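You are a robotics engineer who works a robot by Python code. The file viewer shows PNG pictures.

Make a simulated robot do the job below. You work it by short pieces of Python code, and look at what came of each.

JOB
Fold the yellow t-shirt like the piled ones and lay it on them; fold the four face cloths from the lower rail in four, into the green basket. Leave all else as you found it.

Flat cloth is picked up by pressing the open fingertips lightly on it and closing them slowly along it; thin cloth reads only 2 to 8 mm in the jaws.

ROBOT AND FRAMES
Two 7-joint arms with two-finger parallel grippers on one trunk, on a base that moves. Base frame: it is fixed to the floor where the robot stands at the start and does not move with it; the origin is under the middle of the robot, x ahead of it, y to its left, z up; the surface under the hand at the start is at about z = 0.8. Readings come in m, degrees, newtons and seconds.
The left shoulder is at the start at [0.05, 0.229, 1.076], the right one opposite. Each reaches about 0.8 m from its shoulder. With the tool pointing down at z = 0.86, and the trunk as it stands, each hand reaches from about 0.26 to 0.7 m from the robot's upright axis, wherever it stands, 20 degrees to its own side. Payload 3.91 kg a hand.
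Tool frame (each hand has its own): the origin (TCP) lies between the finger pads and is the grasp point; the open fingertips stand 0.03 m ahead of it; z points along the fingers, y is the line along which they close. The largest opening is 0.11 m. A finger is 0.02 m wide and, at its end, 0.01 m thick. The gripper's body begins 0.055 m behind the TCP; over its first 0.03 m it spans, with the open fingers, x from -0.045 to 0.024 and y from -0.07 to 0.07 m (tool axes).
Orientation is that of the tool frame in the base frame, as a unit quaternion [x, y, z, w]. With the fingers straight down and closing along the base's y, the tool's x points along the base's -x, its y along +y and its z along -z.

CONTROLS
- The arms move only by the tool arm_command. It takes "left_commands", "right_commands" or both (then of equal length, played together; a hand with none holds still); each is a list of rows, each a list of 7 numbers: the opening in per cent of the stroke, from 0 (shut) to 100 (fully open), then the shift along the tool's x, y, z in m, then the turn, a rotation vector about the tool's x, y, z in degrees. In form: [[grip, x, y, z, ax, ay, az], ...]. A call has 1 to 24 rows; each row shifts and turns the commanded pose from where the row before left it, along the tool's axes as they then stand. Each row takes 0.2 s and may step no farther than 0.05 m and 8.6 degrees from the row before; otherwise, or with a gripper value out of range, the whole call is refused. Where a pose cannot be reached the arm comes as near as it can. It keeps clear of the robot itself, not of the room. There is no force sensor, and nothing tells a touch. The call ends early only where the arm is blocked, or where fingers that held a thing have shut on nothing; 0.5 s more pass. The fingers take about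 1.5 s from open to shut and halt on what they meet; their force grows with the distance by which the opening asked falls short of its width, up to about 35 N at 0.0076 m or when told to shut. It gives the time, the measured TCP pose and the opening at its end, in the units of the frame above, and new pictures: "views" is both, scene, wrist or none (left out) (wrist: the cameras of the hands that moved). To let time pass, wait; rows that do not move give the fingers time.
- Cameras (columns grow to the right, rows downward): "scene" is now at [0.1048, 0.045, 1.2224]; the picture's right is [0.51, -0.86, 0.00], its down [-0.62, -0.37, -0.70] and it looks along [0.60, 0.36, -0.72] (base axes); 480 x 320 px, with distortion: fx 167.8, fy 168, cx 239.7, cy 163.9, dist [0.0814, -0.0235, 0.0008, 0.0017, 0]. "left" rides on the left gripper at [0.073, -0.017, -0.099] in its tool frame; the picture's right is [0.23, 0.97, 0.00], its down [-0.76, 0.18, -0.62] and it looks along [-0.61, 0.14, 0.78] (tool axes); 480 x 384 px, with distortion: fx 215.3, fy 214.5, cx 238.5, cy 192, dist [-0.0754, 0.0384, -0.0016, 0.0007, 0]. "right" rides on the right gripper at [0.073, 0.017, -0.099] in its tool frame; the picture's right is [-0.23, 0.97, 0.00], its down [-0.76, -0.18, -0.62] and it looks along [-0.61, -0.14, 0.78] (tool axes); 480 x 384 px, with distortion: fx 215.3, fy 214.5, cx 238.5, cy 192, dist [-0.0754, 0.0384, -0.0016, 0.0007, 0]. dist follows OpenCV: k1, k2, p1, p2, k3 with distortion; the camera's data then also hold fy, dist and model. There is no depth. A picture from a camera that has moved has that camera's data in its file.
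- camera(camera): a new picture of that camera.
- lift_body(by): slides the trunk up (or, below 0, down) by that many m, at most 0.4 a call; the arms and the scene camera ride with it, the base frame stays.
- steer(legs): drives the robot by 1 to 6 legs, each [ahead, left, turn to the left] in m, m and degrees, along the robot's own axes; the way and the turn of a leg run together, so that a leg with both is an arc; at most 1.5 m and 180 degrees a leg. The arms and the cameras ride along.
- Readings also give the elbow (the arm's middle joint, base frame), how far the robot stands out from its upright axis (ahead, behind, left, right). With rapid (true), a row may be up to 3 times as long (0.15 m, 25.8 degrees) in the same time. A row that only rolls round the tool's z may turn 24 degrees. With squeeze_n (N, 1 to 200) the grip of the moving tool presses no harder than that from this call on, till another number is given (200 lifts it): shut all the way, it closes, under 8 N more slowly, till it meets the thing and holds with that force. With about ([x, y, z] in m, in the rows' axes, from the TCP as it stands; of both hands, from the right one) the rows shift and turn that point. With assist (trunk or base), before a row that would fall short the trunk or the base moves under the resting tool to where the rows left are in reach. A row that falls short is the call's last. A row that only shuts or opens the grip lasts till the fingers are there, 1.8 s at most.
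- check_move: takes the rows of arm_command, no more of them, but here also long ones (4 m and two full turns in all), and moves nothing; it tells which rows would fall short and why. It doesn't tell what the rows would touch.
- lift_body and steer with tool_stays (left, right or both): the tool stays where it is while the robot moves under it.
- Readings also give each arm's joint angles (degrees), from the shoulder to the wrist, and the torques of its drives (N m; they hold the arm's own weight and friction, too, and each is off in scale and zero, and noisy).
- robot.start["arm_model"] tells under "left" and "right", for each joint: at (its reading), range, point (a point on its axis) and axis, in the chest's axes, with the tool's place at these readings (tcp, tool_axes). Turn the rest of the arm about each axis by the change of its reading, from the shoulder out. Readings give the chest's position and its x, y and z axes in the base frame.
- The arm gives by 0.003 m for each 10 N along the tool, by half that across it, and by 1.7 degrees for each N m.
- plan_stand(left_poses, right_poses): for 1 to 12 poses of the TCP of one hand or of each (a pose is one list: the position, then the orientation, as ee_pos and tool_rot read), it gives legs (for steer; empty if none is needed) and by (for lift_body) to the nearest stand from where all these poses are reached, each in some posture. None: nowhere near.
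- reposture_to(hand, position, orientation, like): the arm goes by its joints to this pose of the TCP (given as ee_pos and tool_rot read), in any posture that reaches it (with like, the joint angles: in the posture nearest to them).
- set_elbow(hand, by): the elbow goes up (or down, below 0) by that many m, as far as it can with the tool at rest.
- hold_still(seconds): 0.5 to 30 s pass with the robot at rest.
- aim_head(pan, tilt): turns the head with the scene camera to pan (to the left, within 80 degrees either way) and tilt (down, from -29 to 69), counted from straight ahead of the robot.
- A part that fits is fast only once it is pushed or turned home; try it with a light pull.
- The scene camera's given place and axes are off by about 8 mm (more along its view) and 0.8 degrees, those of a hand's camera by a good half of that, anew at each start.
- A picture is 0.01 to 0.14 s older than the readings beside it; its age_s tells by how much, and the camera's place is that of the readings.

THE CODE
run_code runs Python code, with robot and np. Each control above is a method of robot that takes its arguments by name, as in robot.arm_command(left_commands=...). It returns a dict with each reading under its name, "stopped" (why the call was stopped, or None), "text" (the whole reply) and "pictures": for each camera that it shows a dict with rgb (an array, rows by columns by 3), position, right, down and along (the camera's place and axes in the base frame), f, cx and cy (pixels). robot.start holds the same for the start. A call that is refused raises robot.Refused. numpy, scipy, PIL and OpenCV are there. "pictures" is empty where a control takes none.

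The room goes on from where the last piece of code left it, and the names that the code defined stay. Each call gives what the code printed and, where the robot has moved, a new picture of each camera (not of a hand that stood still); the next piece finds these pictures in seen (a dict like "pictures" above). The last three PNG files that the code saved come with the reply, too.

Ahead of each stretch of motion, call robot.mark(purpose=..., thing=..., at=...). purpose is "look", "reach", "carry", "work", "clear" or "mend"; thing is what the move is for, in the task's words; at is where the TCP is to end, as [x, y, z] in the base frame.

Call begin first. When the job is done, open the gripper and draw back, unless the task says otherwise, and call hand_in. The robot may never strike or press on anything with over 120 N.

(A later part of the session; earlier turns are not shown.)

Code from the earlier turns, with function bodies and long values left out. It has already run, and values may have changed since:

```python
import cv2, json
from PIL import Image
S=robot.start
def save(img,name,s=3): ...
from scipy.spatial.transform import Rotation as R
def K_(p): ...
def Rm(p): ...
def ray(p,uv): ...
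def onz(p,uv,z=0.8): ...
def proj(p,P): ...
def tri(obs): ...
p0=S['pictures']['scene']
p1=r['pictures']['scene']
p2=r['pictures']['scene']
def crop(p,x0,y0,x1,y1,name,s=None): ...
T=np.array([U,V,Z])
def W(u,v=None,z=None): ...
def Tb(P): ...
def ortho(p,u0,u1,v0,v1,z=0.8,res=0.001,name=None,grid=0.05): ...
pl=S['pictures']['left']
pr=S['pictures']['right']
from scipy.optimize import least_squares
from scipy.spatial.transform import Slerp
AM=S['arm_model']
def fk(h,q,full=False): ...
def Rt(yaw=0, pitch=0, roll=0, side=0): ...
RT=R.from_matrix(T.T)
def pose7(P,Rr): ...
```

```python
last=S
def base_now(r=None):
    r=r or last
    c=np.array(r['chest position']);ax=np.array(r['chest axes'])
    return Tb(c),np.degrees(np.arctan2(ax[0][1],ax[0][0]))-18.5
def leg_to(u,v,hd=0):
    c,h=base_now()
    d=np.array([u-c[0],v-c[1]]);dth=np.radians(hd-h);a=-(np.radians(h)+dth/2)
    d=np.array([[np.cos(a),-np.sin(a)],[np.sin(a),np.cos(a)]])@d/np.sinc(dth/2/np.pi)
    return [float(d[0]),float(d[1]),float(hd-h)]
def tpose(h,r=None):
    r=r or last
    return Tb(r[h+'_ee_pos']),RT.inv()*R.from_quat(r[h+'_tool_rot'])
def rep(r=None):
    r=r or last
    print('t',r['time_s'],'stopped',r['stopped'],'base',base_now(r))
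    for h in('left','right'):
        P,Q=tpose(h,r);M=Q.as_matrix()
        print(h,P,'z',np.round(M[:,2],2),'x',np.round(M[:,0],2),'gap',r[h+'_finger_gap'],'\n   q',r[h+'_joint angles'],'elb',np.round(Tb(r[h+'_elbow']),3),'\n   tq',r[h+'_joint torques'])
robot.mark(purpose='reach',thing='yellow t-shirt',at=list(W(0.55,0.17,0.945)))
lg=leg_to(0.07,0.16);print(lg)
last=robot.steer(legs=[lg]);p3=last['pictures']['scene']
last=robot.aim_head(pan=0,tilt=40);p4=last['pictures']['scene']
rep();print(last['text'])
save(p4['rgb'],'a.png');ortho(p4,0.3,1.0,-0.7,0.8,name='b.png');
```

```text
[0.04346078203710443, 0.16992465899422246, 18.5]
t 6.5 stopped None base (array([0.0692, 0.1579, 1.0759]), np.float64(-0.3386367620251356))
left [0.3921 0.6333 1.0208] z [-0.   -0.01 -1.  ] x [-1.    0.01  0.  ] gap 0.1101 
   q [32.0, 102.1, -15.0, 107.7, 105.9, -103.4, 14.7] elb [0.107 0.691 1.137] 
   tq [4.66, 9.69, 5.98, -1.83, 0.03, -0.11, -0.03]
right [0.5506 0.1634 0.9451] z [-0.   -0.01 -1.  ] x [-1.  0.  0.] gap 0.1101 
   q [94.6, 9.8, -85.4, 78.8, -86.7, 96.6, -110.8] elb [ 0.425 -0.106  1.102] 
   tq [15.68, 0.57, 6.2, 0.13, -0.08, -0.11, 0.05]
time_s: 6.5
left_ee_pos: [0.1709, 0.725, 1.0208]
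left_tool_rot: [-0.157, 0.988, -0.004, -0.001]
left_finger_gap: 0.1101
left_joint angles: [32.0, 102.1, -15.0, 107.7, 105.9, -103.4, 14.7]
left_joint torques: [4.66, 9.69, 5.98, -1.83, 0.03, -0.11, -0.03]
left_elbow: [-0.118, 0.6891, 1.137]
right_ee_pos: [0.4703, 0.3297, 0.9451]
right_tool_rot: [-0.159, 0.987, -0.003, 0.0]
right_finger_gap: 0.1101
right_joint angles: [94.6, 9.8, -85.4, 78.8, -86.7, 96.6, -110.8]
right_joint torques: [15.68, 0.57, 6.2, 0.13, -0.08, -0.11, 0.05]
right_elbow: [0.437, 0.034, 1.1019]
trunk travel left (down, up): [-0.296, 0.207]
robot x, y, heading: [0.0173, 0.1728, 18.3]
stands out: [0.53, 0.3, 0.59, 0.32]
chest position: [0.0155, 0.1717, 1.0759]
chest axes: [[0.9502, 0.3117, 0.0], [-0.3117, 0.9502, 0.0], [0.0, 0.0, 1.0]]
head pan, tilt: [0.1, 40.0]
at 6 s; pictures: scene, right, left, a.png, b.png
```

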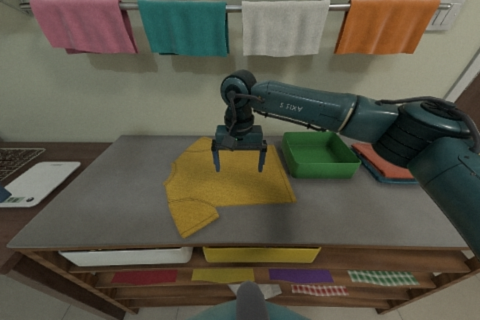

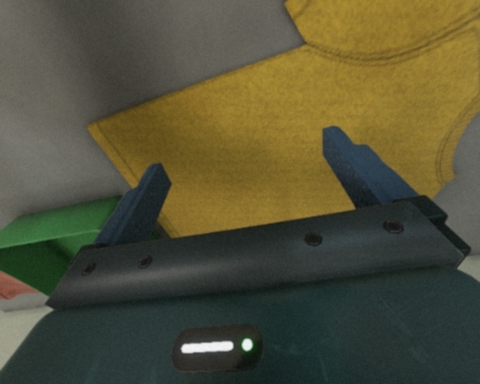

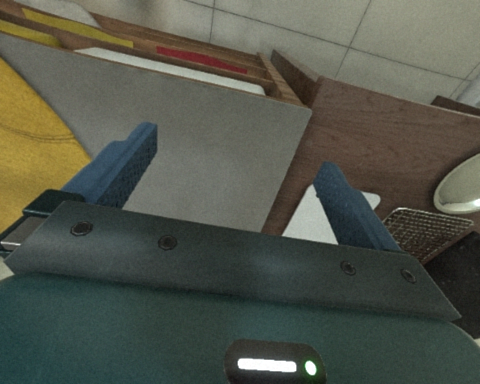

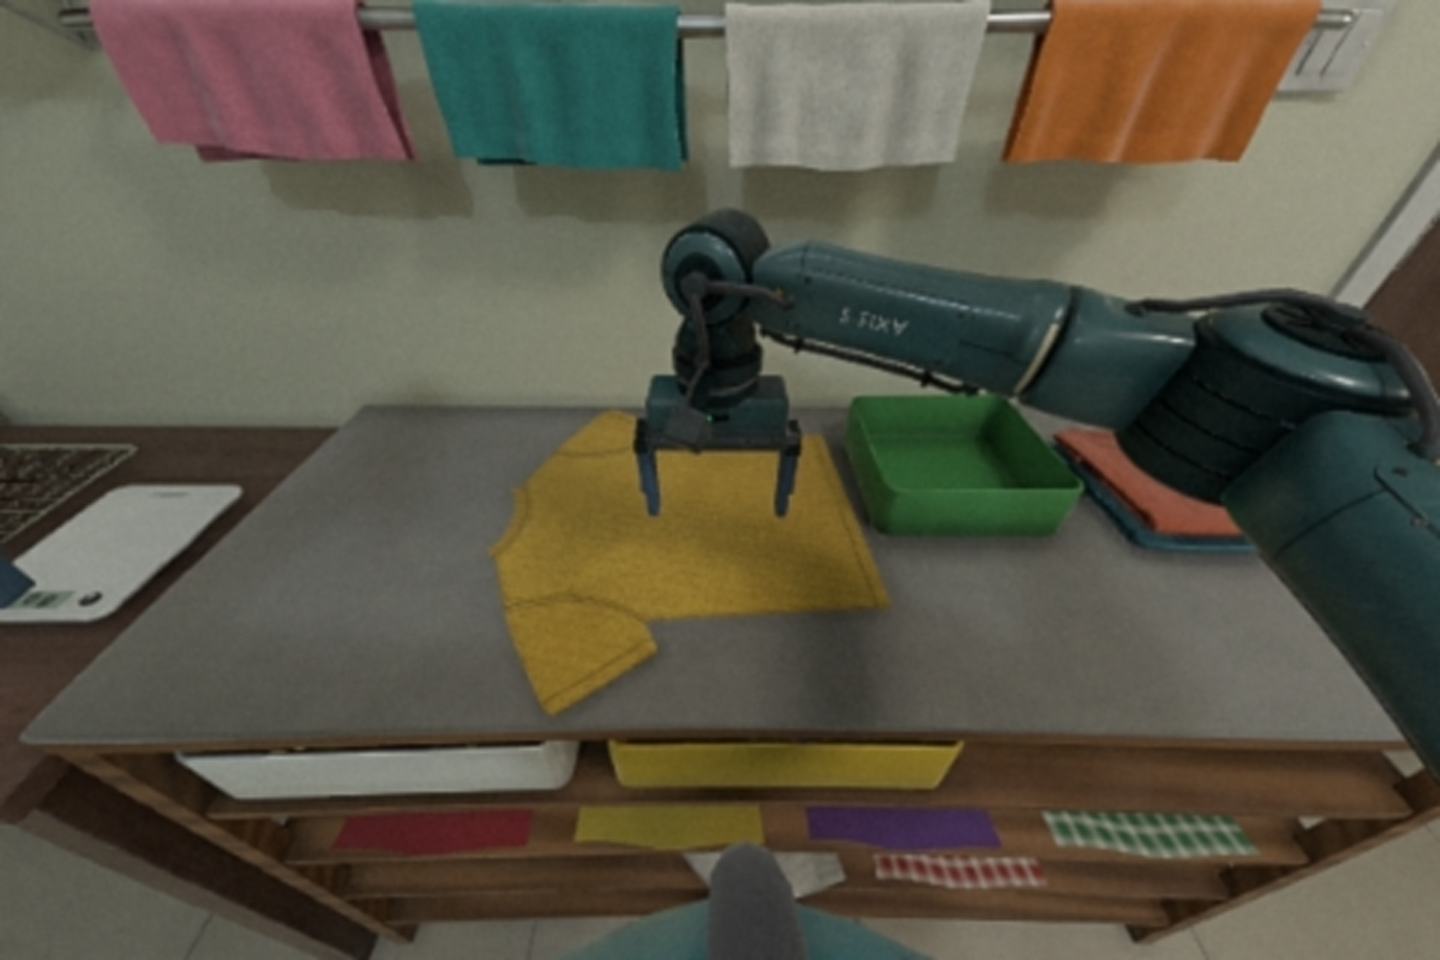

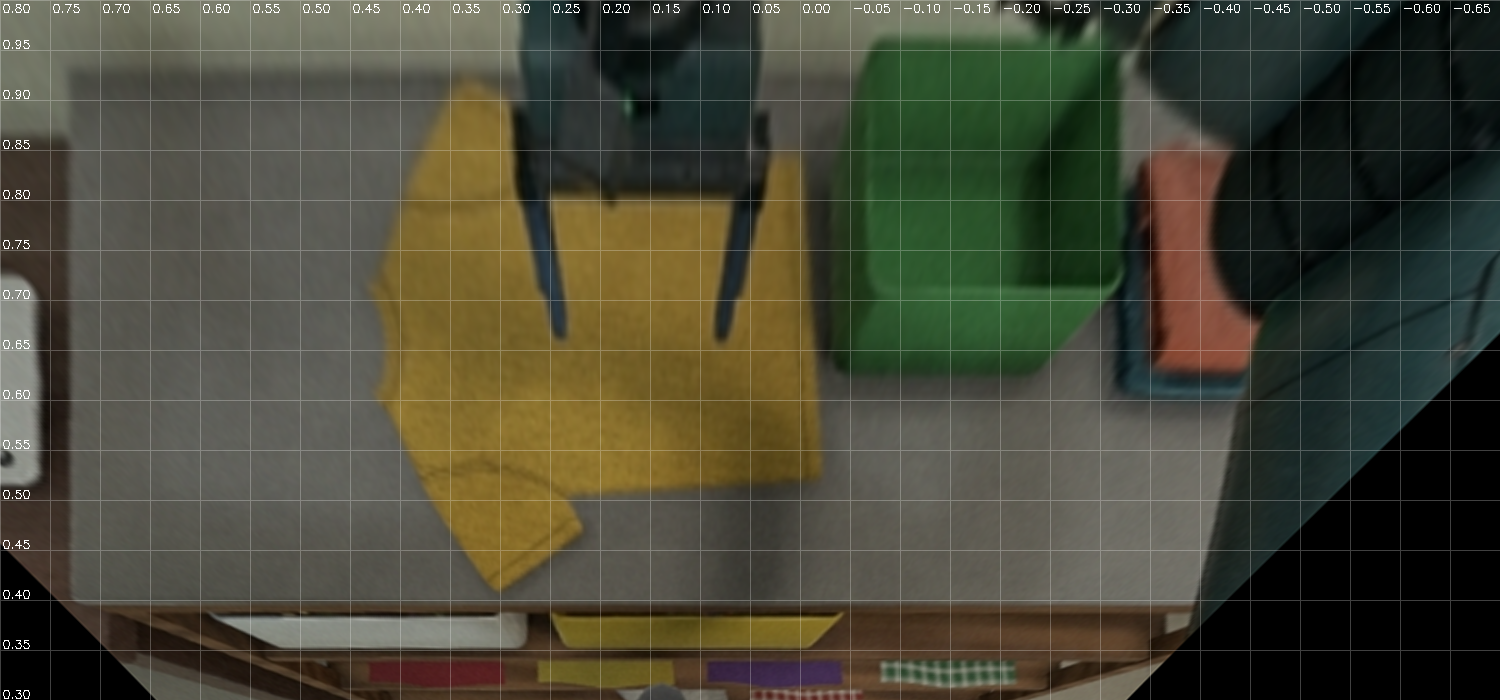

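```python
pr4=seen['right'];pl4=seen['left']
# corner finder: fit two edges of the yellow mask around an approximate corner
def yel(p):
    im=p['rgb'].astype(float);return (im[...,0]+im[...,1])/2-im[...,2]
from scipy.ndimage import map_coordinates
def edge_pts(p,A,B,f0=0.15,f1=0.85,n=14,ch=None,z=0.803,wid=5):
    ch=yel(p) if ch is None else ch
    out=[]
    for s in np.linspace(f0,f1,n):
        P=np.array(A)*(1-s)+np.array(B)*s;P2=P+(np.array(B)-np.array(A))*0.01
        a,b=proj(p,[W(*P,z),W(*P2,z)]);t=(b-a)/np.linalg.norm(b-a);nn=np.array([-t[1],t[0]])
        ss=np.arange(-wid,wid+.01,0.25);xy=a+ss[:,None]*nn
        if xy.min()<1 or xy[:,0].max()>ch.shape[1]-2 or xy[:,1].max()>ch.shape[0]-2: continue
        val=np.mean([map_coordinates(ch,[xy[:,1]+k*t[1],xy[:,0]+k*t[0]],order=1) for k in(-1,0,1)],0)
        lo,hi=val[:4].mean(),val[-4:].mean()
        if abs(lo-hi)<25 or min(lo,hi)>25: continue
        fr=np.clip((val-lo)/(hi-lo),0,1);out.append(a+nn*(wid-fr.mean()*2*wid))
    return np.array(out)
C=dict(hemN=(0.52,-0.023),hemF=(0.845,-0.003),pitN=(0.503,0.235),pitF=(0.83,0.25),slN=(0.405,0.303),slN2=(0.468,0.217),slF=(0.92,0.33),slF2=(0.872,0.243),colN=(0.59,0.422),colF=(0.715,0.428))
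EDG=[('hemN','hemF'),('hemN','pitN'),('slN','slN2'),('slN','colN'),('slF','colF'),('hemF','pitF')]
views=[('scene',p0),('scene',p2),('scene',p4),('left',pl),('right',pr),('right',pr4),('left',pl4)]
OB=[]
for vi,(cn,p) in enumerate(views):
    for ei,(a,b) in enumerate(EDG):
        e=edge_pts(p,C[a],C[b])
        if len(e)>=4:
            OB.append((vi,ei,e))
    print(cn,[(o[1],len(o[2])) for o in OB if o[0]==vi])
def corr(p,x):
    q=dict(p);M=Rm(p);M2=R.from_rotvec(x[3:6]).as_matrix()@M
    q['right'],q['down'],q['along']=M2;q['position']=np.array(p['position'])+x[:3]@M
    return q
names=list(C);CN=['scene','left','right']
def res(x):
    cal={c:x[6*i:6*i+6] for i,c in enumerate(CN)};z=x[18];pts=dict(zip(names,x[19:].reshape(-1,2)))
    r=[]
    for vi,ei,e in OB:
        cn,p=views[vi];q=corr(p,cal[cn]);P=Tb(onz(q,e,z))[:,:2];A,B=pts[EDG[ei][0]],pts[EDG[ei][1]]
        t=(B-A)/np.linalg.norm(B-A);r+=list(((P-A)@np.array([-t[1],t[0]]))/0.003)
    for c in CN:
        k=1 if c=='scene' else 0.65
        r+=list(cal[c][:3]/(0.005*k))+list(cal[c][3:]/np.radians(0.5*k))
    r+=[(z-0.803)/0.01]+list((x[19:]-np.array(list(C.values())).ravel())/0.01)
    return np.array(r)
x0=np.r_[np.zeros(18),0.803,np.array(list(C.values())).ravel()]
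so=least_squares(res,x0,loss='soft_l1');x=so.x
for i,c in enumerate(CN):print(c,x[6*i:6*i+3],np.degrees(x[6*i+3:6*i+6]))
print('z',x[18],np.sqrt(np.linalg.inv(so.jac.T@so.jac)[18,18]),np.std(res(x0)),np.std(so.fun));print(dict(zip(names,x[19:].reshape(-1,2))))
CAL={c:x[6*i:6*i+6].copy() for i,c in enumerate(CN)}
# rail: cloth corners in two views
for n,a,b in [('whiteTL',(672,467),(727,5)),('whiteTR',(840,469),(988,3)),('whiteBL',(675,551),(731,167)),('whiteBR',(839,554),(954,162)),('orBR',(1069,566),(1240,161)),('railR',(1110,482),(1352,18)),('tealBL',(486,543),(456,156))]:
    X,e=tri([(corr(p1,CAL['scene']),np.array(a)/3-1/3),(corr(p4,CAL['scene']),np.array(b)/3-1/3)]);print(n,Tb(X),e)
```

```text
scene [(0, 14), (1, 14), (2, 14), (3, 14), (4, 14), (5, 14)]
scene [(0, 14), (1, 14), (5, 14)]
scene [(0, 14), (1, 14), (2, 14), (3, 14), (4, 14), (5, 10)]
left [(1, 11), (2, 14)]
right [(0, 4), (1, 4)]
right [(0, 8), (1, 13)]
left []
scene [-0.0042 -0.0025 -0.004 ] [0.3279 0.002  0.494 ]
left [0.0015 0.0007 0.0011] [ 0.0617 -0.111   0.0239]
right [-0.     -0.0024  0.0008] [-0.1979  0.0052 -0.0901]
z 0.7972581308071209 0.0032349944514814097 1.7332535790553458 0.9995649225505988
{'hemN': array([ 0.5219, -0.0227]), 'hemF': array([0.8464, 0.0039]), 'pitN': array([0.5032, 0.235 ]), 'pitF': array([0.8248, 0.2496]), 'slN': array([0.3998, 0.313 ]), 'slN2': array([0.4691, 0.2178]), 'slF': array([0.9238, 0.3487]), 'slF2': array([0.872, 0.243]), 'colN': array([0.589 , 0.4237]), 'colF': array([0.7167, 0.4326])}
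whiteTL [0.8451 0.1576 1.2642] [array([0.1, 0.3]), array([-0.2, -0.8])]
whiteTR [ 0.8554 -0.082   1.2641] [array([0.1, 0.3]), array([ 0. , -0.7])]
whiteBL [0.8317 0.1508 1.1445] [array([0. , 0.1]), array([-0. , -0.2])]
whiteBR [ 0.8288 -0.0806  1.1481] [array([0.1, 0.3]), array([ 0. , -0.4])]
orBR [ 0.8243 -0.3632  1.1447] [array([0.2, 0.5]), array([ 0.1, -0.7])]
railR [ 0.8506 -0.4164  1.2526] [array([0., 0.]), array([ 0., -0.])]
tealBL [0.8375 0.4397 1.1477] [array([0. , 0.1]), array([-0.1, -0.1])]
at 6 s; pictures: none, as the robot has not moved
```

```python
from scipy.interpolate import PchipInterpolator, CubicSpline
HS=('left','right')
CMD={h:[*tpose(h),100.] for h in HS}
def G(w): return float(np.clip(w/0.11*100,0,100))
def plan(L=None,Rr=None,v=0.2,w=32,n=None,ease=True,start=None):
    keys={h:k for h,k in(('left',L),('right',Rr)) if k}
    st=start or CMD
    full={}
    for h,k in keys.items():
        f=[list(st[h])]
        for kk in k:
            kk=list(kk)+[None]*(3-len(kk))
            f.append([f[-1][0] if kk[0] is None else np.array(kk[0],float),f[-1][1] if kk[1] is None else kk[1],f[-1][2] if kk[2] is None else kk[2]])
        full[h]=f
    m=len(next(iter(full.values())))
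    d=[max(max(np.linalg.norm(f[i+1][0]-f[i][0])/v,np.degrees((f[i][1].inv()*f[i+1][1]).magnitude())/w,0.02) for f in full.values()) for i in range(m-1)]
    tk=np.r_[0,np.cumsum(d)]
    N=n or max(1,int(np.ceil(tk[-1]/0.2+(1.5 if ease else 0))))
    while True:
        if ease and N>=4:
            sp=np.ones(N);sp[0]=sp[-1]=0.45;sp[1]=sp[-2]=0.85
        else: sp=np.ones(N)
        ts=np.minimum(np.cumsum(sp)/sp.sum()*tk[-1],tk[-1]);out={};ok=True;pts={}
        for h,f in full.items():
            Ps=PchipInterpolator(tk,np.array([a[0] for a in f]))(ts);Qs=Slerp(tk,R.concatenate([a[1] for a in f]))(ts);gs=np.interp(ts,tk,[a[2] for a in f])
            P,Q=f[0][0],f[0][1];rows=[]
            for i in range(N):
                dp=Q.inv().apply(Ps[i]-P);dr=np.degrees((Q.inv()*Qs[i]).as_rotvec())
                if np.linalg.norm(dp)>0.0495 or (np.linalg.norm(dr)>8.5 and not(np.linalg.norm(dr[:2])<1e-6 and np.linalg.norm(dp)<1e-6 and abs(dr[2])<23.5)): ok=False
                rows.append([float(np.clip(gs[i],0,100))]+[float(a) for a in dp]+[float(a) for a in dr]);P,Q=Ps[i],Qs[i]
            out[h]=rows;pts[h]=[[Ps[i],Qs[i],float(gs[i])] for i in range(N)]
        if ok: return out,pts
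        N+=1
def chk(L=None,Rr=None,**k):
    rows,pts=plan(L,Rr,**k)
    N=len(next(iter(rows.values())))
    if N>24: rows,pts=plan(L,Rr,**{**k,'n':None,'v':0.3,'w':50,'ease':False})
    r=robot.check_move(**{h+'_commands':a[:24] for h,a in rows.items()});print(N,'rows;',r['text'])
def go(L=None,Rr=None,views=None,quiet=False,extra={},**k):
    global last
    rows,pts=plan(L,Rr,**k);N=len(next(iter(rows.values())))
    nch=int(np.ceil(N/24));sz=int(np.ceil(N/nch))
    for i in range(0,N,sz):
        a={h+'_commands':x[i:i+sz] for h,x in rows.items()}
        if views and i+sz>=N: a['views']=views
        last=robot.arm_command(**a,**extra)
        bad=bool(last['stopped'])
        for h in rows:
            CMD[h]=list(pts[h][min(i+sz,N)-1]);P,Q=tpose(h)
            e=P-CMD[h][0];ea=np.degrees((Q.inv()*CMD[h][1]).magnitude())
            if not quiet: print(h,'N',N,'err',np.round(e*1000,1),round(ea,1),'gap',last[h+'_finger_gap'])
            if np.linalg.norm(e)>0.008 or ea>4: bad=True
        if bad:
            print('!!',last['stopped'],last['text'][:600]);rep()
            for h in rows: CMD[h][0],CMD[h][1]=tpose(h)
            raise RuntimeError('move fell short')
    return last
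def sync():
    for h in HS: CMD[h][0],CMD[h][1]=tpose(h)
def cam(c): 
    return corr(robot.camera(camera=c)['pictures'][c],CAL[c])
YS=4.1
QL=Rt(yaw=-90+YS);QR=Rt(yaw=90+YS)
gL=np.array([0.45,0.29]);gR=np.array([0.521+0.026,0.008])
Lk=[([*gL,0.87],QL,G(0.04))];Rk=[([*gR,0.87],QR,G(0.04))]
chk(Lk,Rk)
chk([([*gL,0.87],Rt(yaw=90+YS),G(0.04))],[([*gR,0.87],Rt(yaw=-90+YS),G(0.04))])
def ik(h,P,Q,q0,base=None,wq=0.002):
    c,hd=base or base_now();Rb=R.from_euler('z',hd,degrees=True)
    Pc=Rb.inv().apply(np.array(P)-c);Qc=Rb.inv()*Q;rg=np.array(AM[h]['range'])
    q0=np.clip(np.array(q0,float),rg[:,0]+.5,rg[:,1]-.5)
    def f(q):
        p,M=fk(h,q);return np.r_[(p-Pc)*100,(Qc.inv()*R.from_matrix(M)).as_rotvec()*20,(q-q0)*wq]
    s=least_squares(f,q0,bounds=(rg[:,0],rg[:,1]));return s.x,np.linalg.norm(s.fun[:3])*10,np.degrees(np.linalg.norm(s.fun[3:6])/20)
rows,pts=plan(Lk,Rk)
for h in HS:
    q=last[h+'_joint angles']
    for a in pts[h]: q,e1,e2=ik(h,a[0],a[1],q)
    print(h,np.round(q),e1,e2)
```

```text
17 rows; right hand would fall short: row 11, 12, 13, 14, 15, 16, 17 (row 11: joint 7 at its end (1 is at the shoulder); short by 0.008 m and 5.0 degrees; another posture of the arm reaches the last pose; with assist the robot looks for a place from which the rows are in reach)
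17 rows; every row is in reach
left [-60. 147.  52. 119. 104. -61. -11.] 0.0017459319671026018 0.0005468128657343043
right [ 129.   18. -147.  117.  -97.   38. -172.] 35.96611977793391 22.320743210968065
at 6 s; pictures: scene
```

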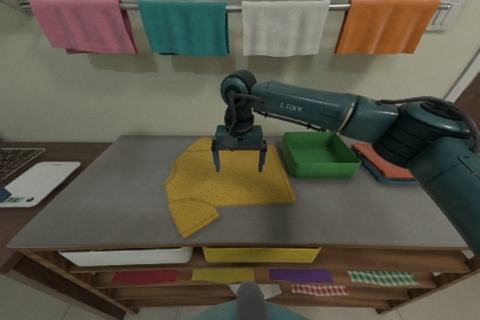

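```python
QR=Rt(yaw=-90+YS)
Lk=[([*gL,0.865],QL,G(0.04))];Rk=[([*gR,0.865],QR,G(0.04))]
chk(Lk,Rk)
robot.mark(purpose='reach',thing='yellow t-shirt, near sleeve and hem corner',at=list(W(*gR,0.83)))
go(Lk,Rk);rep()
a=cam('left');b=cam('right')
def tips(h,r=None,w=None):
    P,Q=tpose(h,r);w=(r or last)[h+'_finger_gap'] if w is None else w
    return np.array([P+Q.apply([x,s*w/2,0.03]) for s in(-1,1) for x in(-0.01,0.01)])
def wview(p,h,name,z=None,s=2.5,marks=()):
    im=cv2.resize(p['rgb'],None,fx=s,fy=s,interpolation=cv2.INTER_CUBIC)
    t=tips(h)
    for uv in proj(p,t@T): cv2.circle(im,tuple(int(round((c+.5)*s-.5)) for c in uv),3,(255,0,0),-1)
    if z is not None:
        t[:,2]=z
        for uv in proj(p,t@T): cv2.circle(im,tuple(int(round((c+.5)*s-.5)) for c in uv),3,(0,255,255),-1)
    for m in marks:
        uv=proj(p,W(m))[0];cv2.circle(im,tuple(int(round((c+.5)*s-.5)) for c in uv),4,(255,0,255),1)
    Image.fromarray(im).save(name)
wview(a,'left','a.png',0.8);wview(b,'right','b.png',0.8)
pl5,pr5,p5=a,b,cam('scene');r5=last
```

```text
15 rows; every row is in reach
left N 15 err [ 0.5  0.1 -0.4] 0.4 gap 0.0396
right N 15 err [-0.1  0.2  0.7] 0.2 gap 0.0393
t 10.0 stopped None base (array([0.0692, 0.158 , 1.0753]), np.float64(-0.3386367620251356))
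left [0.4505 0.2901 0.8646] z [-0.  0. -1.] x [-0.08  1.    0.  ] gap 0.0396 
   q [-61.4, 146.8, 52.9, 118.9, 102.8, -61.8, -10.5] elb [0.363 0.542 1.193] 
   tq [12.15, 1.4, 4.82, -1.47, 0.0, -0.01, 0.0]
right [0.5469 0.0082 0.8657] z [ 0. -0. -1.] x [-0.07  1.   -0.  ] gap 0.0393 
   q [86.8, 36.3, -89.2, 96.4, -92.8, 89.3, -34.3] elb [ 0.378 -0.241  1.061] 
   tq [13.94, 0.05, 6.29, 0.37, -0.15, -0.17, 0.01]
at 10 s; pictures: scene, right, left, a.png, b.png
```

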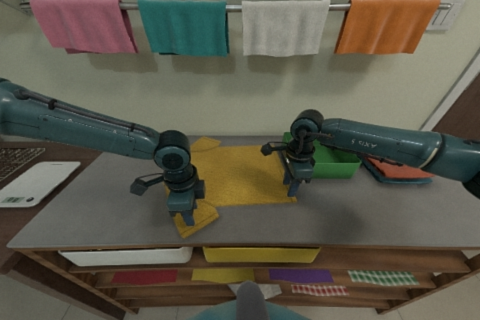

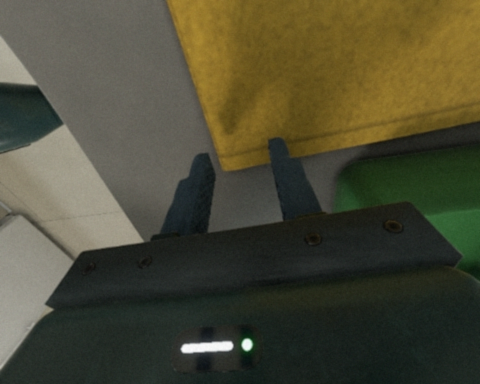

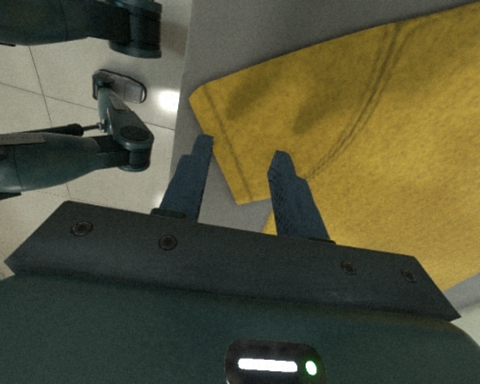

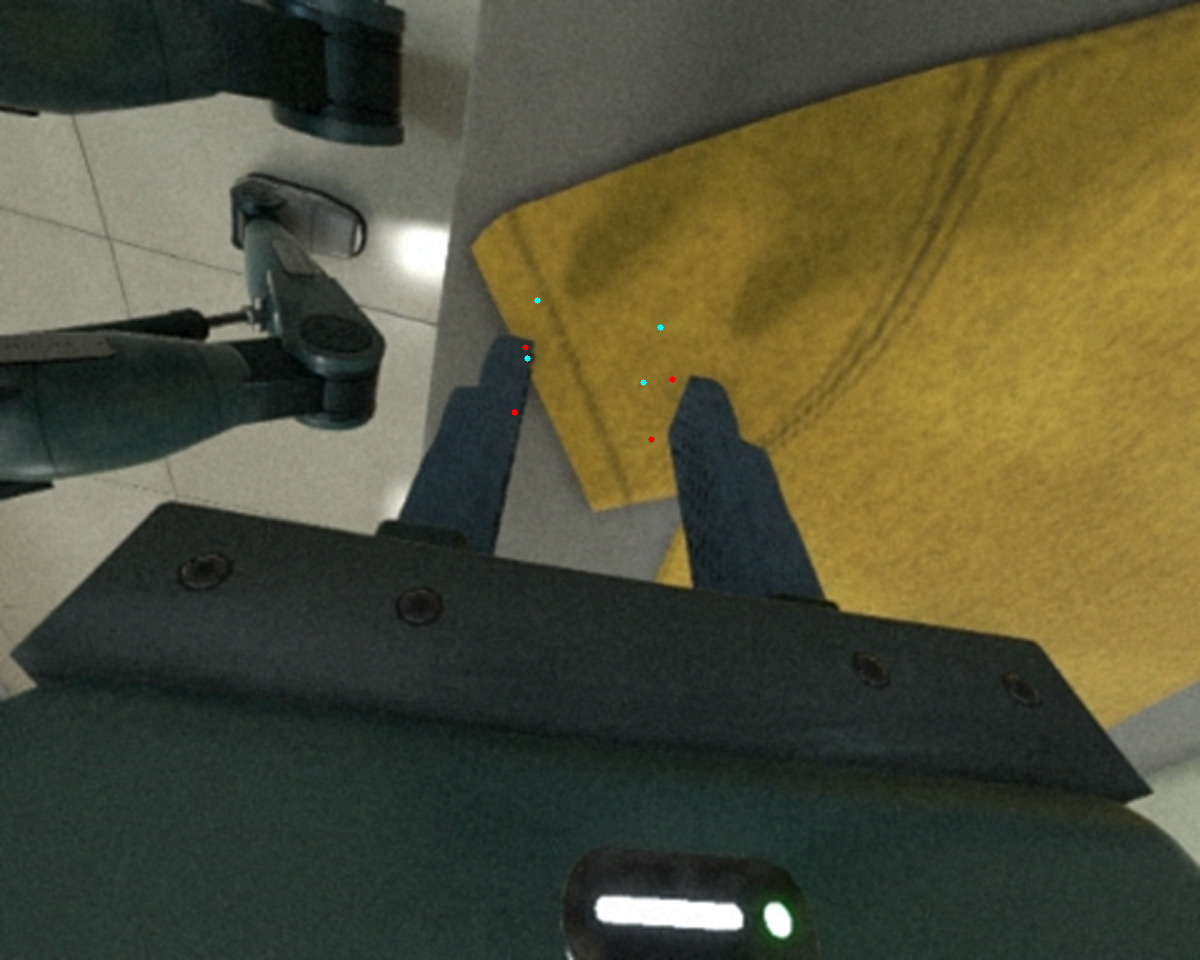

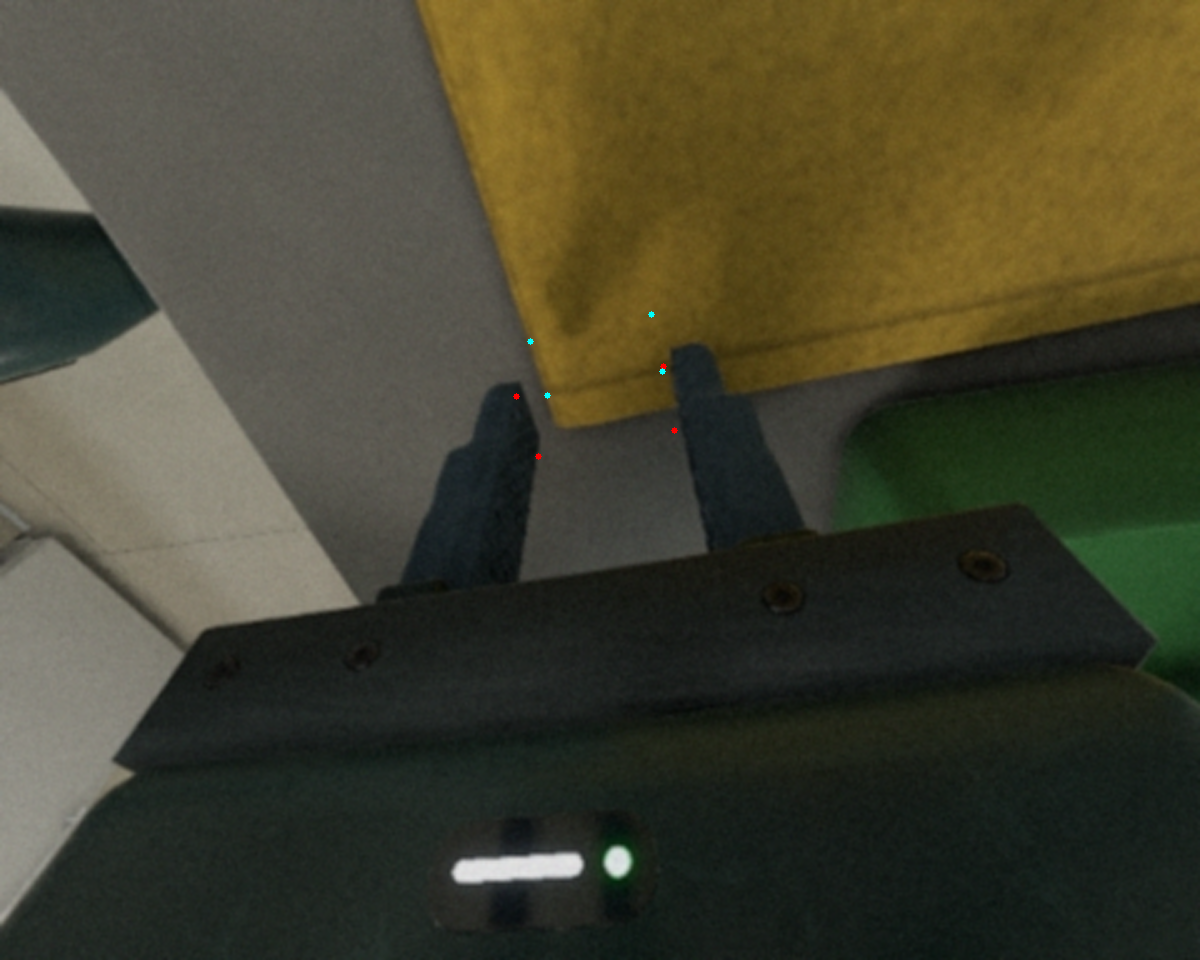

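```python
def Jz(h,r=None):
    r=r or last
    P,M,pts,axs=fk(h,r[h+'_joint angles'],True);P=P+M[:,2]*0.03
    return np.cross(axs,P-pts)
def fz(h,r0,r=None):
    r=r or last
    J=Jz(h,r);dt=np.array(r[h+'_joint torques'])-np.array(r0[h+'_joint torques'])
    return -np.linalg.lstsq(J,dt,rcond=None)[0]
gR=gR+[0.008,0.002]
go([([*gL,0.838],)],[([*gR,0.838],)],v=0.06);r0=last
zz={h:0.838 for h in HS};done={h:False for h in HS};gg={'left':gL,'right':gR}
for i in range(7):
    k={}
    for h in HS:
        if not done[h]: zz[h]-=0.002;k[h]=[([*gg[h],zz[h]],)]
    if not k: break
    go(k.get('left'),k.get('right'),n=1,quiet=True)
    for h in HS:
        F=fz(h,r0);print(h,round(zz[h],4),tpose(h)[0],np.round(F,1),last[h+'_joint torques'],last['chest position'][2])
        if F[2]>3.5: done[h]=True
```

```text
left N 4 err [ 0.   0.2 -0.3] 0.2 gap 0.0396
right N 4 err [-0.4  0.   0.8] 0.2 gap 0.0393
left 0.836 [0.4505 0.2912 0.8362] [0.4 0.9 0.6] [11.61, 1.36, 5.21, -1.25, 0.03, -0.15, -0.06] 1.0762
right 0.836 [0.5548 0.0099 0.8364] [-0.6 -0.9 -0.7] [15.06, 0.26, 6.44, 0.87, -0.09, -0.13, 0.05] 1.0762
left 0.834 [0.4505 0.2912 0.8343] [0.2 0.7 1.2] [11.48, 1.22, 5.0, -1.34, 0.01, -0.12, -0.05] 1.0762
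right 0.834 [0.5546 0.01   0.8344] [-0.4 -0.9 -0.2] [14.66, 0.32, 6.45, 0.94, -0.07, -0.12, 0.06] 1.0762
left 0.832 [0.4492 0.2921 0.8346] [ 0.8 -1.  -1.1] [12.19, 0.62, 4.81, -1.1, -0.05, -0.06, -0.02] 1.0762
right 0.832 [0.5547 0.0098 0.8324] [-0.4 -0.5 -0.7] [14.85, 0.58, 6.47, 0.93, -0.09, -0.14, 0.05] 1.0762
left 0.83 [0.4504 0.2921 0.8333] [0.7 0.6 1.5] [11.39, 1.39, 4.69, -0.96, -0.1, -0.02, -0.01] 1.0762
right 0.83 [0.5545 0.0101 0.8306] [-0.7 -1.   0.6] [14.39, 0.27, 6.18, 0.89, -0.14, -0.15, 0.04] 1.0762
left 0.828 [0.4496 0.2923 0.8319] [0.2 0.6 3.5] [10.77, 1.41, 4.31, -1.28, 0.09, -0.12, -0.05] 1.0763
right 0.828 [0.5546 0.0099 0.8297] [-0.8 -1.1  3. ] [13.37, 0.33, 5.51, 0.86, -0.12, -0.27, 0.07] 1.0763
left 0.828 [0.4496 0.2923 0.832 ] [0.7 0.4 2.9] [10.86, 1.34, 4.27, -1.0, 0.05, -0.1, -0.03] 1.0763
right 0.826 [0.5546 0.0099 0.8295] [-1.7 -1.9  6.9] [11.76, 0.08, 4.77, 0.61, -0.21, -0.43, 0.06] 1.0763
at 16 s; pictures: scene, right, left
```

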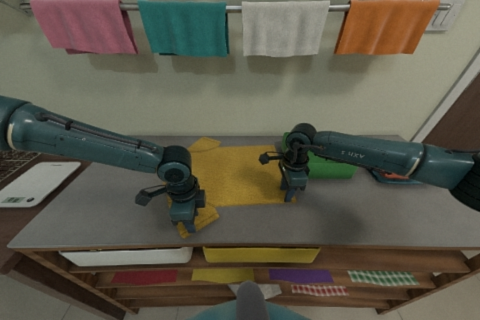

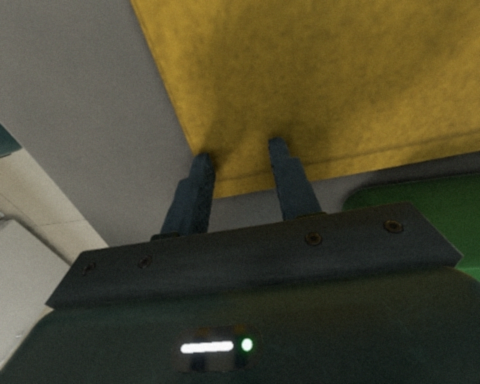

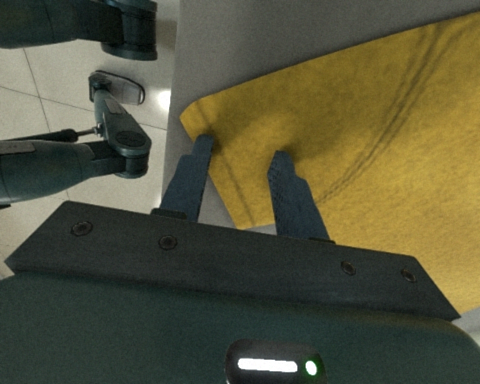

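```python
robot.mark(purpose='work',thing='yellow t-shirt, near side: pinch',at=list(W(*gR,0.827)))
go([([*gL,0.826],)],n=1);print(np.round(fz('left',r0),1));rep()
go([(None,None,0)],[(None,None,0)],n=8,ease=False);rep()
print([np.round(fz(h,r0),1) for h in HS])
a=cam('left');b=cam('right')
crop(a,140,80,360,240,'a.png');crop(b,140,80,360,240,'b.png')
```

```text
left N 1 err [-0.4  2.7  5.7] 0.5 gap 0.0396
[ 1.8 -2.   3.5]
t 16.0 stopped None base (array([0.0686, 0.1578, 1.0763]), np.float64(-0.3386367620251356))
left [0.4496 0.2927 0.8317] z [ 0.   -0.01 -1.  ] x [-0.07  1.   -0.01] gap 0.0396 
   q [-67.2, 146.2, 52.5, 118.5, 96.5, -59.7, -8.9] elb [0.372 0.544 1.168] 
   tq [10.24, 0.57, 3.32, -0.63, 0.11, -0.47, -0.13]
right [0.5545 0.0099 0.8295] z [ 0. -0. -1.] x [-0.07  1.   -0.  ] gap 0.0393 
   q [83.3, 34.9, -91.0, 93.4, -96.1, 85.6, -35.7] elb [ 0.381 -0.234  1.045] 
   tq [12.17, 0.13, 4.82, 0.67, -0.15, -0.3, 0.06]
left N 8 err [-1.4  3.1  5.5] 0.6 gap 0.0018
right N 8 err [-0.2  0.8  3.8] 0.5 gap 0.0024
t 19.3 stopped None base (array([0.0686, 0.1579, 1.0762]), np.float64(-0.3386367620251356))
left [0.4486 0.2931 0.8315] z [ 0.   -0.01 -1.  ] x [-0.08  1.   -0.01] gap 0.0018 
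   q [-67.0, 146.1, 52.3, 118.9, 96.2, -59.6, -8.3] elb [0.371 0.545 1.169] 
   tq [10.46, 1.09, 3.82, -1.06, -0.08, -0.07, -0.04]
right [0.5548 0.0108 0.8298] z [ 0.01  0.   -1.  ] x [-0.08  1.   -0.  ] gap 0.0024 
   q [83.2, 34.9, -90.9, 93.4, -96.2, 85.4, -35.8] elb [ 0.381 -0.234  1.045] 
   tq [12.11, 0.59, 4.59, 0.85, 0.1, -0.03, 0.05]
[array([ 0.4, -0.1,  4.3]), array([ 0.3, -0.5,  5.1])]
a.png origin 140 80 scale 6
b.png origin 140 80 scale 6
at 19 s; pictures: scene, right, left, a.png, b.png
```

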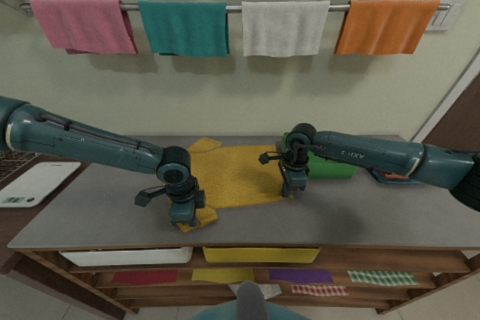

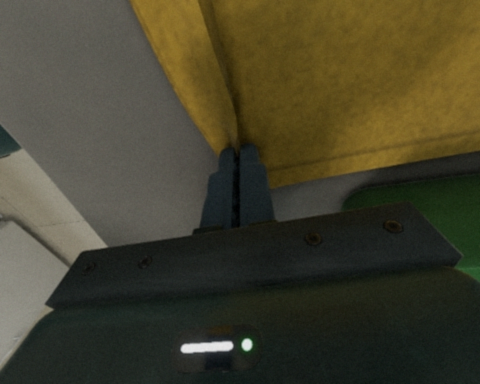

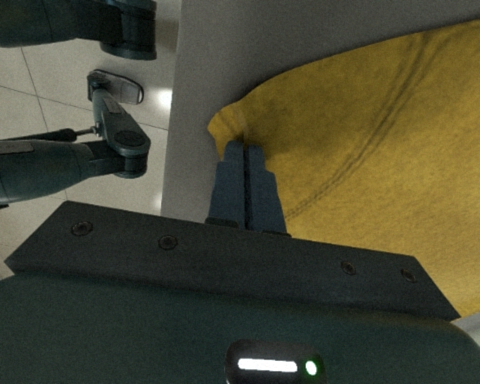

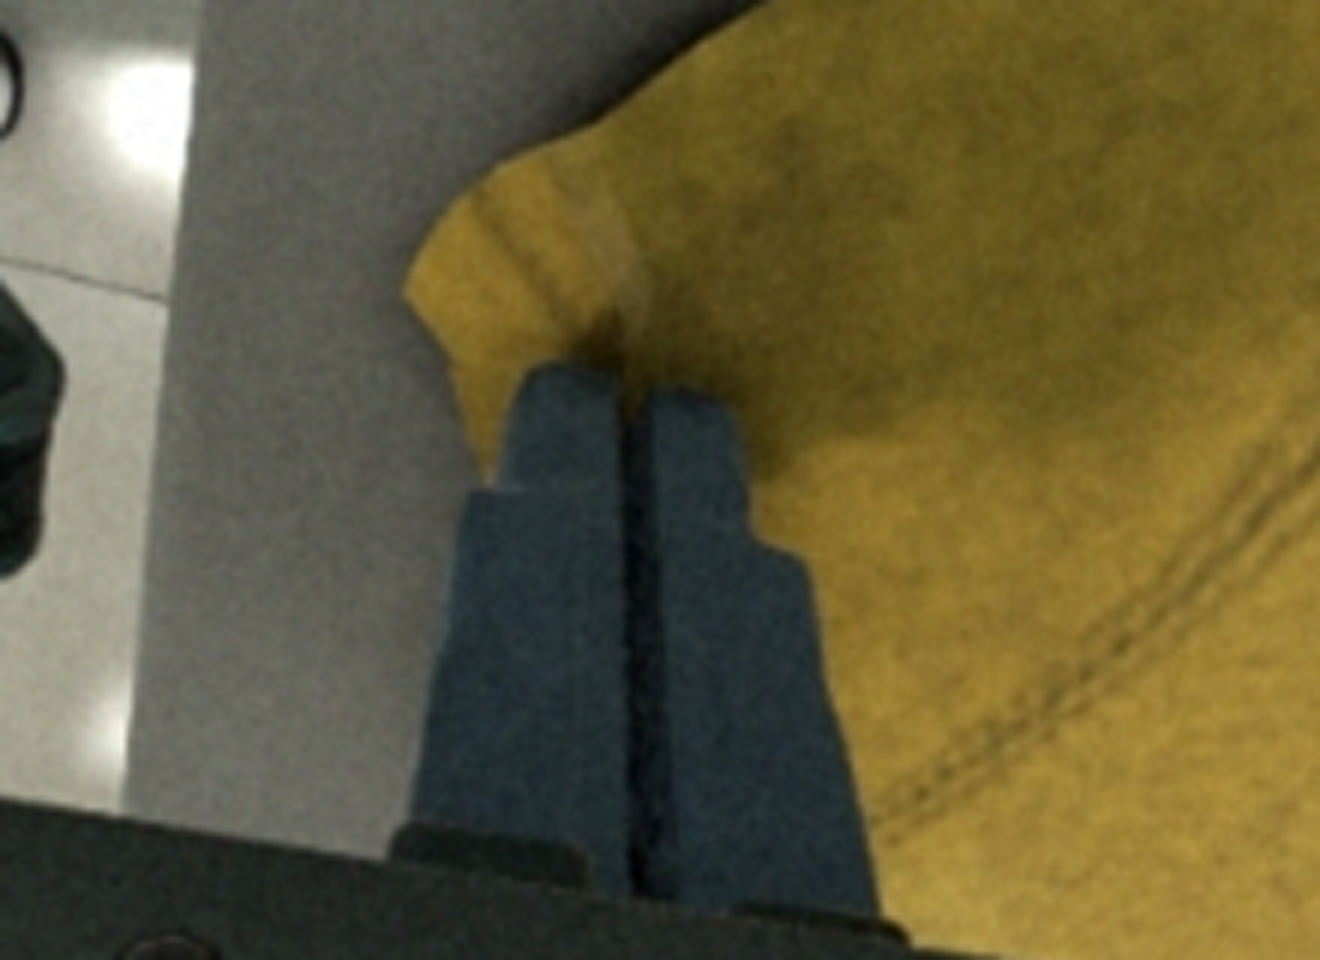

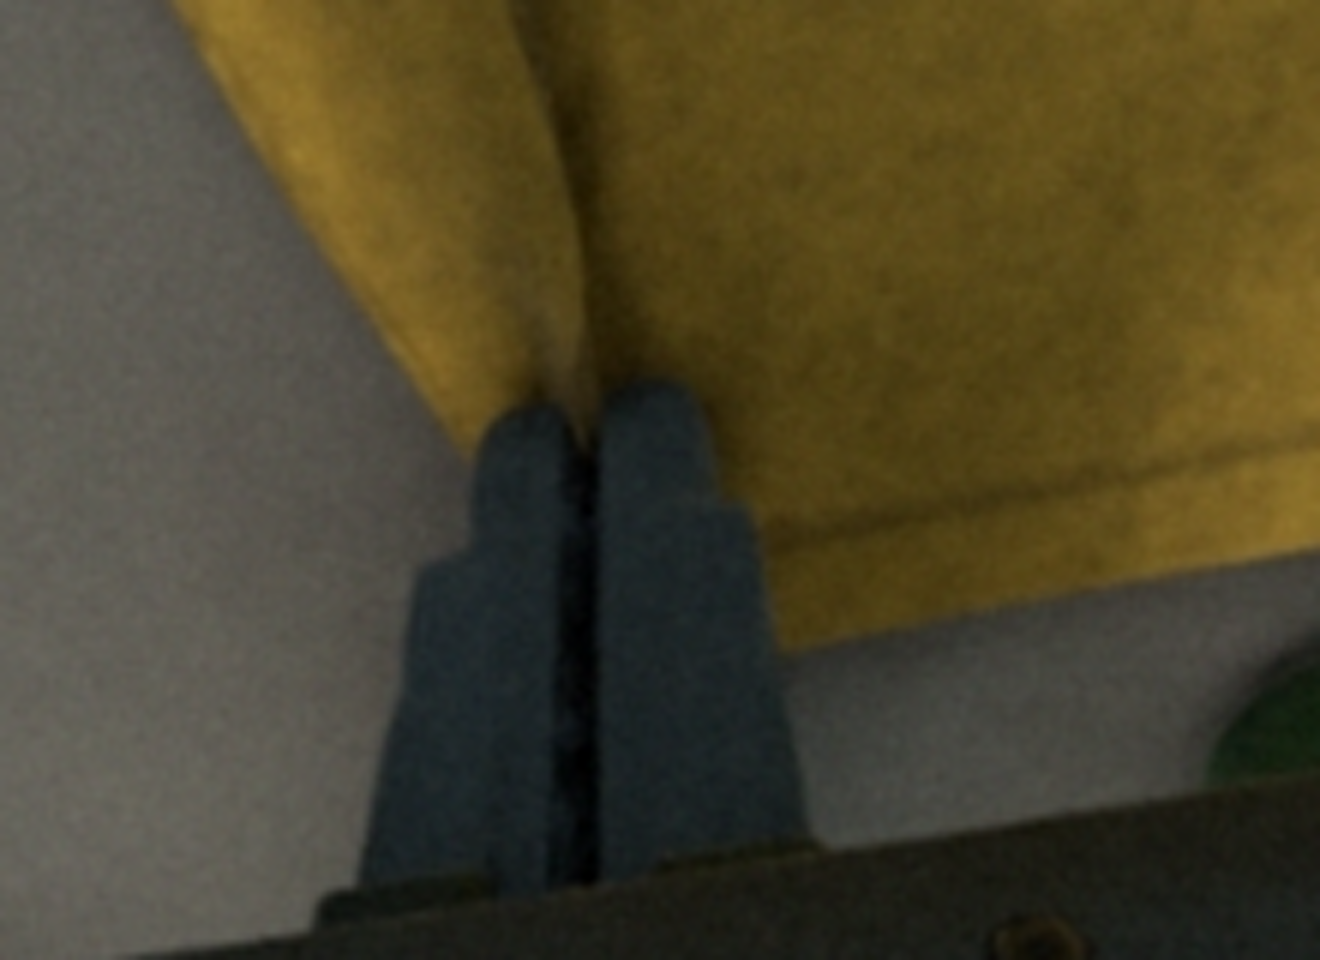

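```python
q=last['left_joint angles'];c0,h0=base_now()
for dz,dv,dh in[(0,0,0),(-0.06,0,0),(-0.12,0,0),(0,-0.1,0),(0,0,-12)]:
    for vv in(0.29,0.35):
        o=[]
        for u in(0.32,0.36,0.5,0.54,0.58,0.62):
            qq,e1,e2=ik('left',[u,vv,0.85],QL,q,base=(c0+[0,dv,dz],h0+dh));o.append((round(e1),round(e2)))
        print(dz,dv,dh,vv,o)
for u in(0.52,0.56,0.60):
    chk([([0.44,0.29,0.86],),([0.33,0.34,0.88],),([0.43,0.35,0.94],),([u,0.35,0.85],)],v=0.2)
```

```text
0 0 0 0.29 [(1, 0), (0, 0), (7, 2), (18, 4), (31, 7), (46, 10)]
0 0 0 0.35 [(11, 3), (0, 0), (0, 0), (0, 0), (7, 2), (24, 6)]
-0.06 0 0 0.29 [(2, 0), (0, 0), (0, 0), (6, 1), (18, 5), (33, 8)]
-0.06 0 0 0.35 [(12, 3), (0, 0), (0, 0), (0, 0), (0, 0), (12, 3)]
-0.12 0 0 0.29 [(0, 0), (0, 0), (0, 0), (0, 0), (13, 4), (28, 7)]
-0.12 0 0 0.35 [(4, 1), (0, 0), (0, 0), (0, 0), (0, 0), (7, 2)]
0 -0.1 0 0.29 [(12, 3), (0, 0), (0, 0), (0, 0), (0, 0), (11, 3)]
0 -0.1 0 0.35 [(7, 2), (0, 0), (0, 0), (0, 0), (0, 0), (0, 0)]
0 0 -12 0.29 [(26, 7), (7, 2), (0, 0), (0, 0), (0, 0), (0, 0)]
0 0 -12 0.35 [(36, 10), (15, 4), (0, 0), (0, 0), (0, 0), (0, 0)]
12 rows; left hand would fall short: row 5 (row 5: joint 4 at its end (1 is at the shoulder); short by 0.016 m and 0.0 degrees; another posture of the arm reaches the last pose; with assist the robot looks for a place from which the rows are in reach)
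13 rows; left hand would fall short: row 5, 13 (row 5: joint 4 at its end (1 is at the shoulder); short by 0.015 m and 0.0 degrees; another posture of the arm reaches the last pose; with assist the robot looks for a place from which the rows are in reach)
14 rows; left hand would fall short: row 5, 13, 14 (row 5: joint 4 at its end (1 is at the shoulder); short by 0.014 m and 0.0 degrees; another posture of the arm reaches the last pose; with assist the robot looks for a place from which the rows are in reach)
at 19 s; pictures: scene
```

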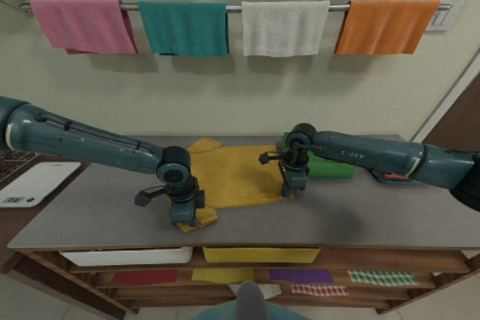

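```python
Q0=Rt(yaw=-90)
Lk=[([0.44,0.294,0.85],),([0.36,0.34,0.90],Q0)];Rk=[([0.545,0.014,0.845],),([0.425,0.055,0.86],Q0)]
chk(Lk,Rk,v=0.1)
robot.mark(purpose='work',thing='yellow t-shirt: draw it nearer by its near side',at=list(W(0.425,0.055,0.86)))
go(Lk,Rk,v=0.1);rep()
s=cam('scene');crop(s,120,110,360,270,'a.png');ortho(s,0.3,1.0,-0.3,0.7,name='b.png');
```

```text
10 rows; every row is in reach
left N 10 err [-0.3  2.1  2.5] 0.3 gap 0.0018
right N 10 err [-0.3 -0.4  0.3] 0.3 gap 0.0024
t 21.8 stopped None base (array([0.0694, 0.158 , 1.0751]), np.float64(-0.3386367620251356))
left [0.3597 0.3421 0.9025] z [-0. -0. -1.] x [-0.  1. -0.] gap 0.0018 
   q [-50.1, 129.6, 51.6, 140.5, 102.0, -68.0, -10.3] elb [0.291 0.615 1.2  ] 
   tq [8.15, 3.41, 4.22, -1.55, 0.16, -0.24, -0.05]
right [0.4247 0.0546 0.8603] z [-0.  0. -1.] x [-0.  1.  0.] gap 0.0024 
   q [85.7, 36.7, -90.4, 121.6, -94.4, 89.3, -5.6] elb [ 0.377 -0.242  1.055] 
   tq [11.71, 0.24, 5.99, 0.59, 0.0, -0.08, 0.09]
a.png origin 120 110 scale 5
at 22 s; pictures: scene, right, left, a.png, b.png
```

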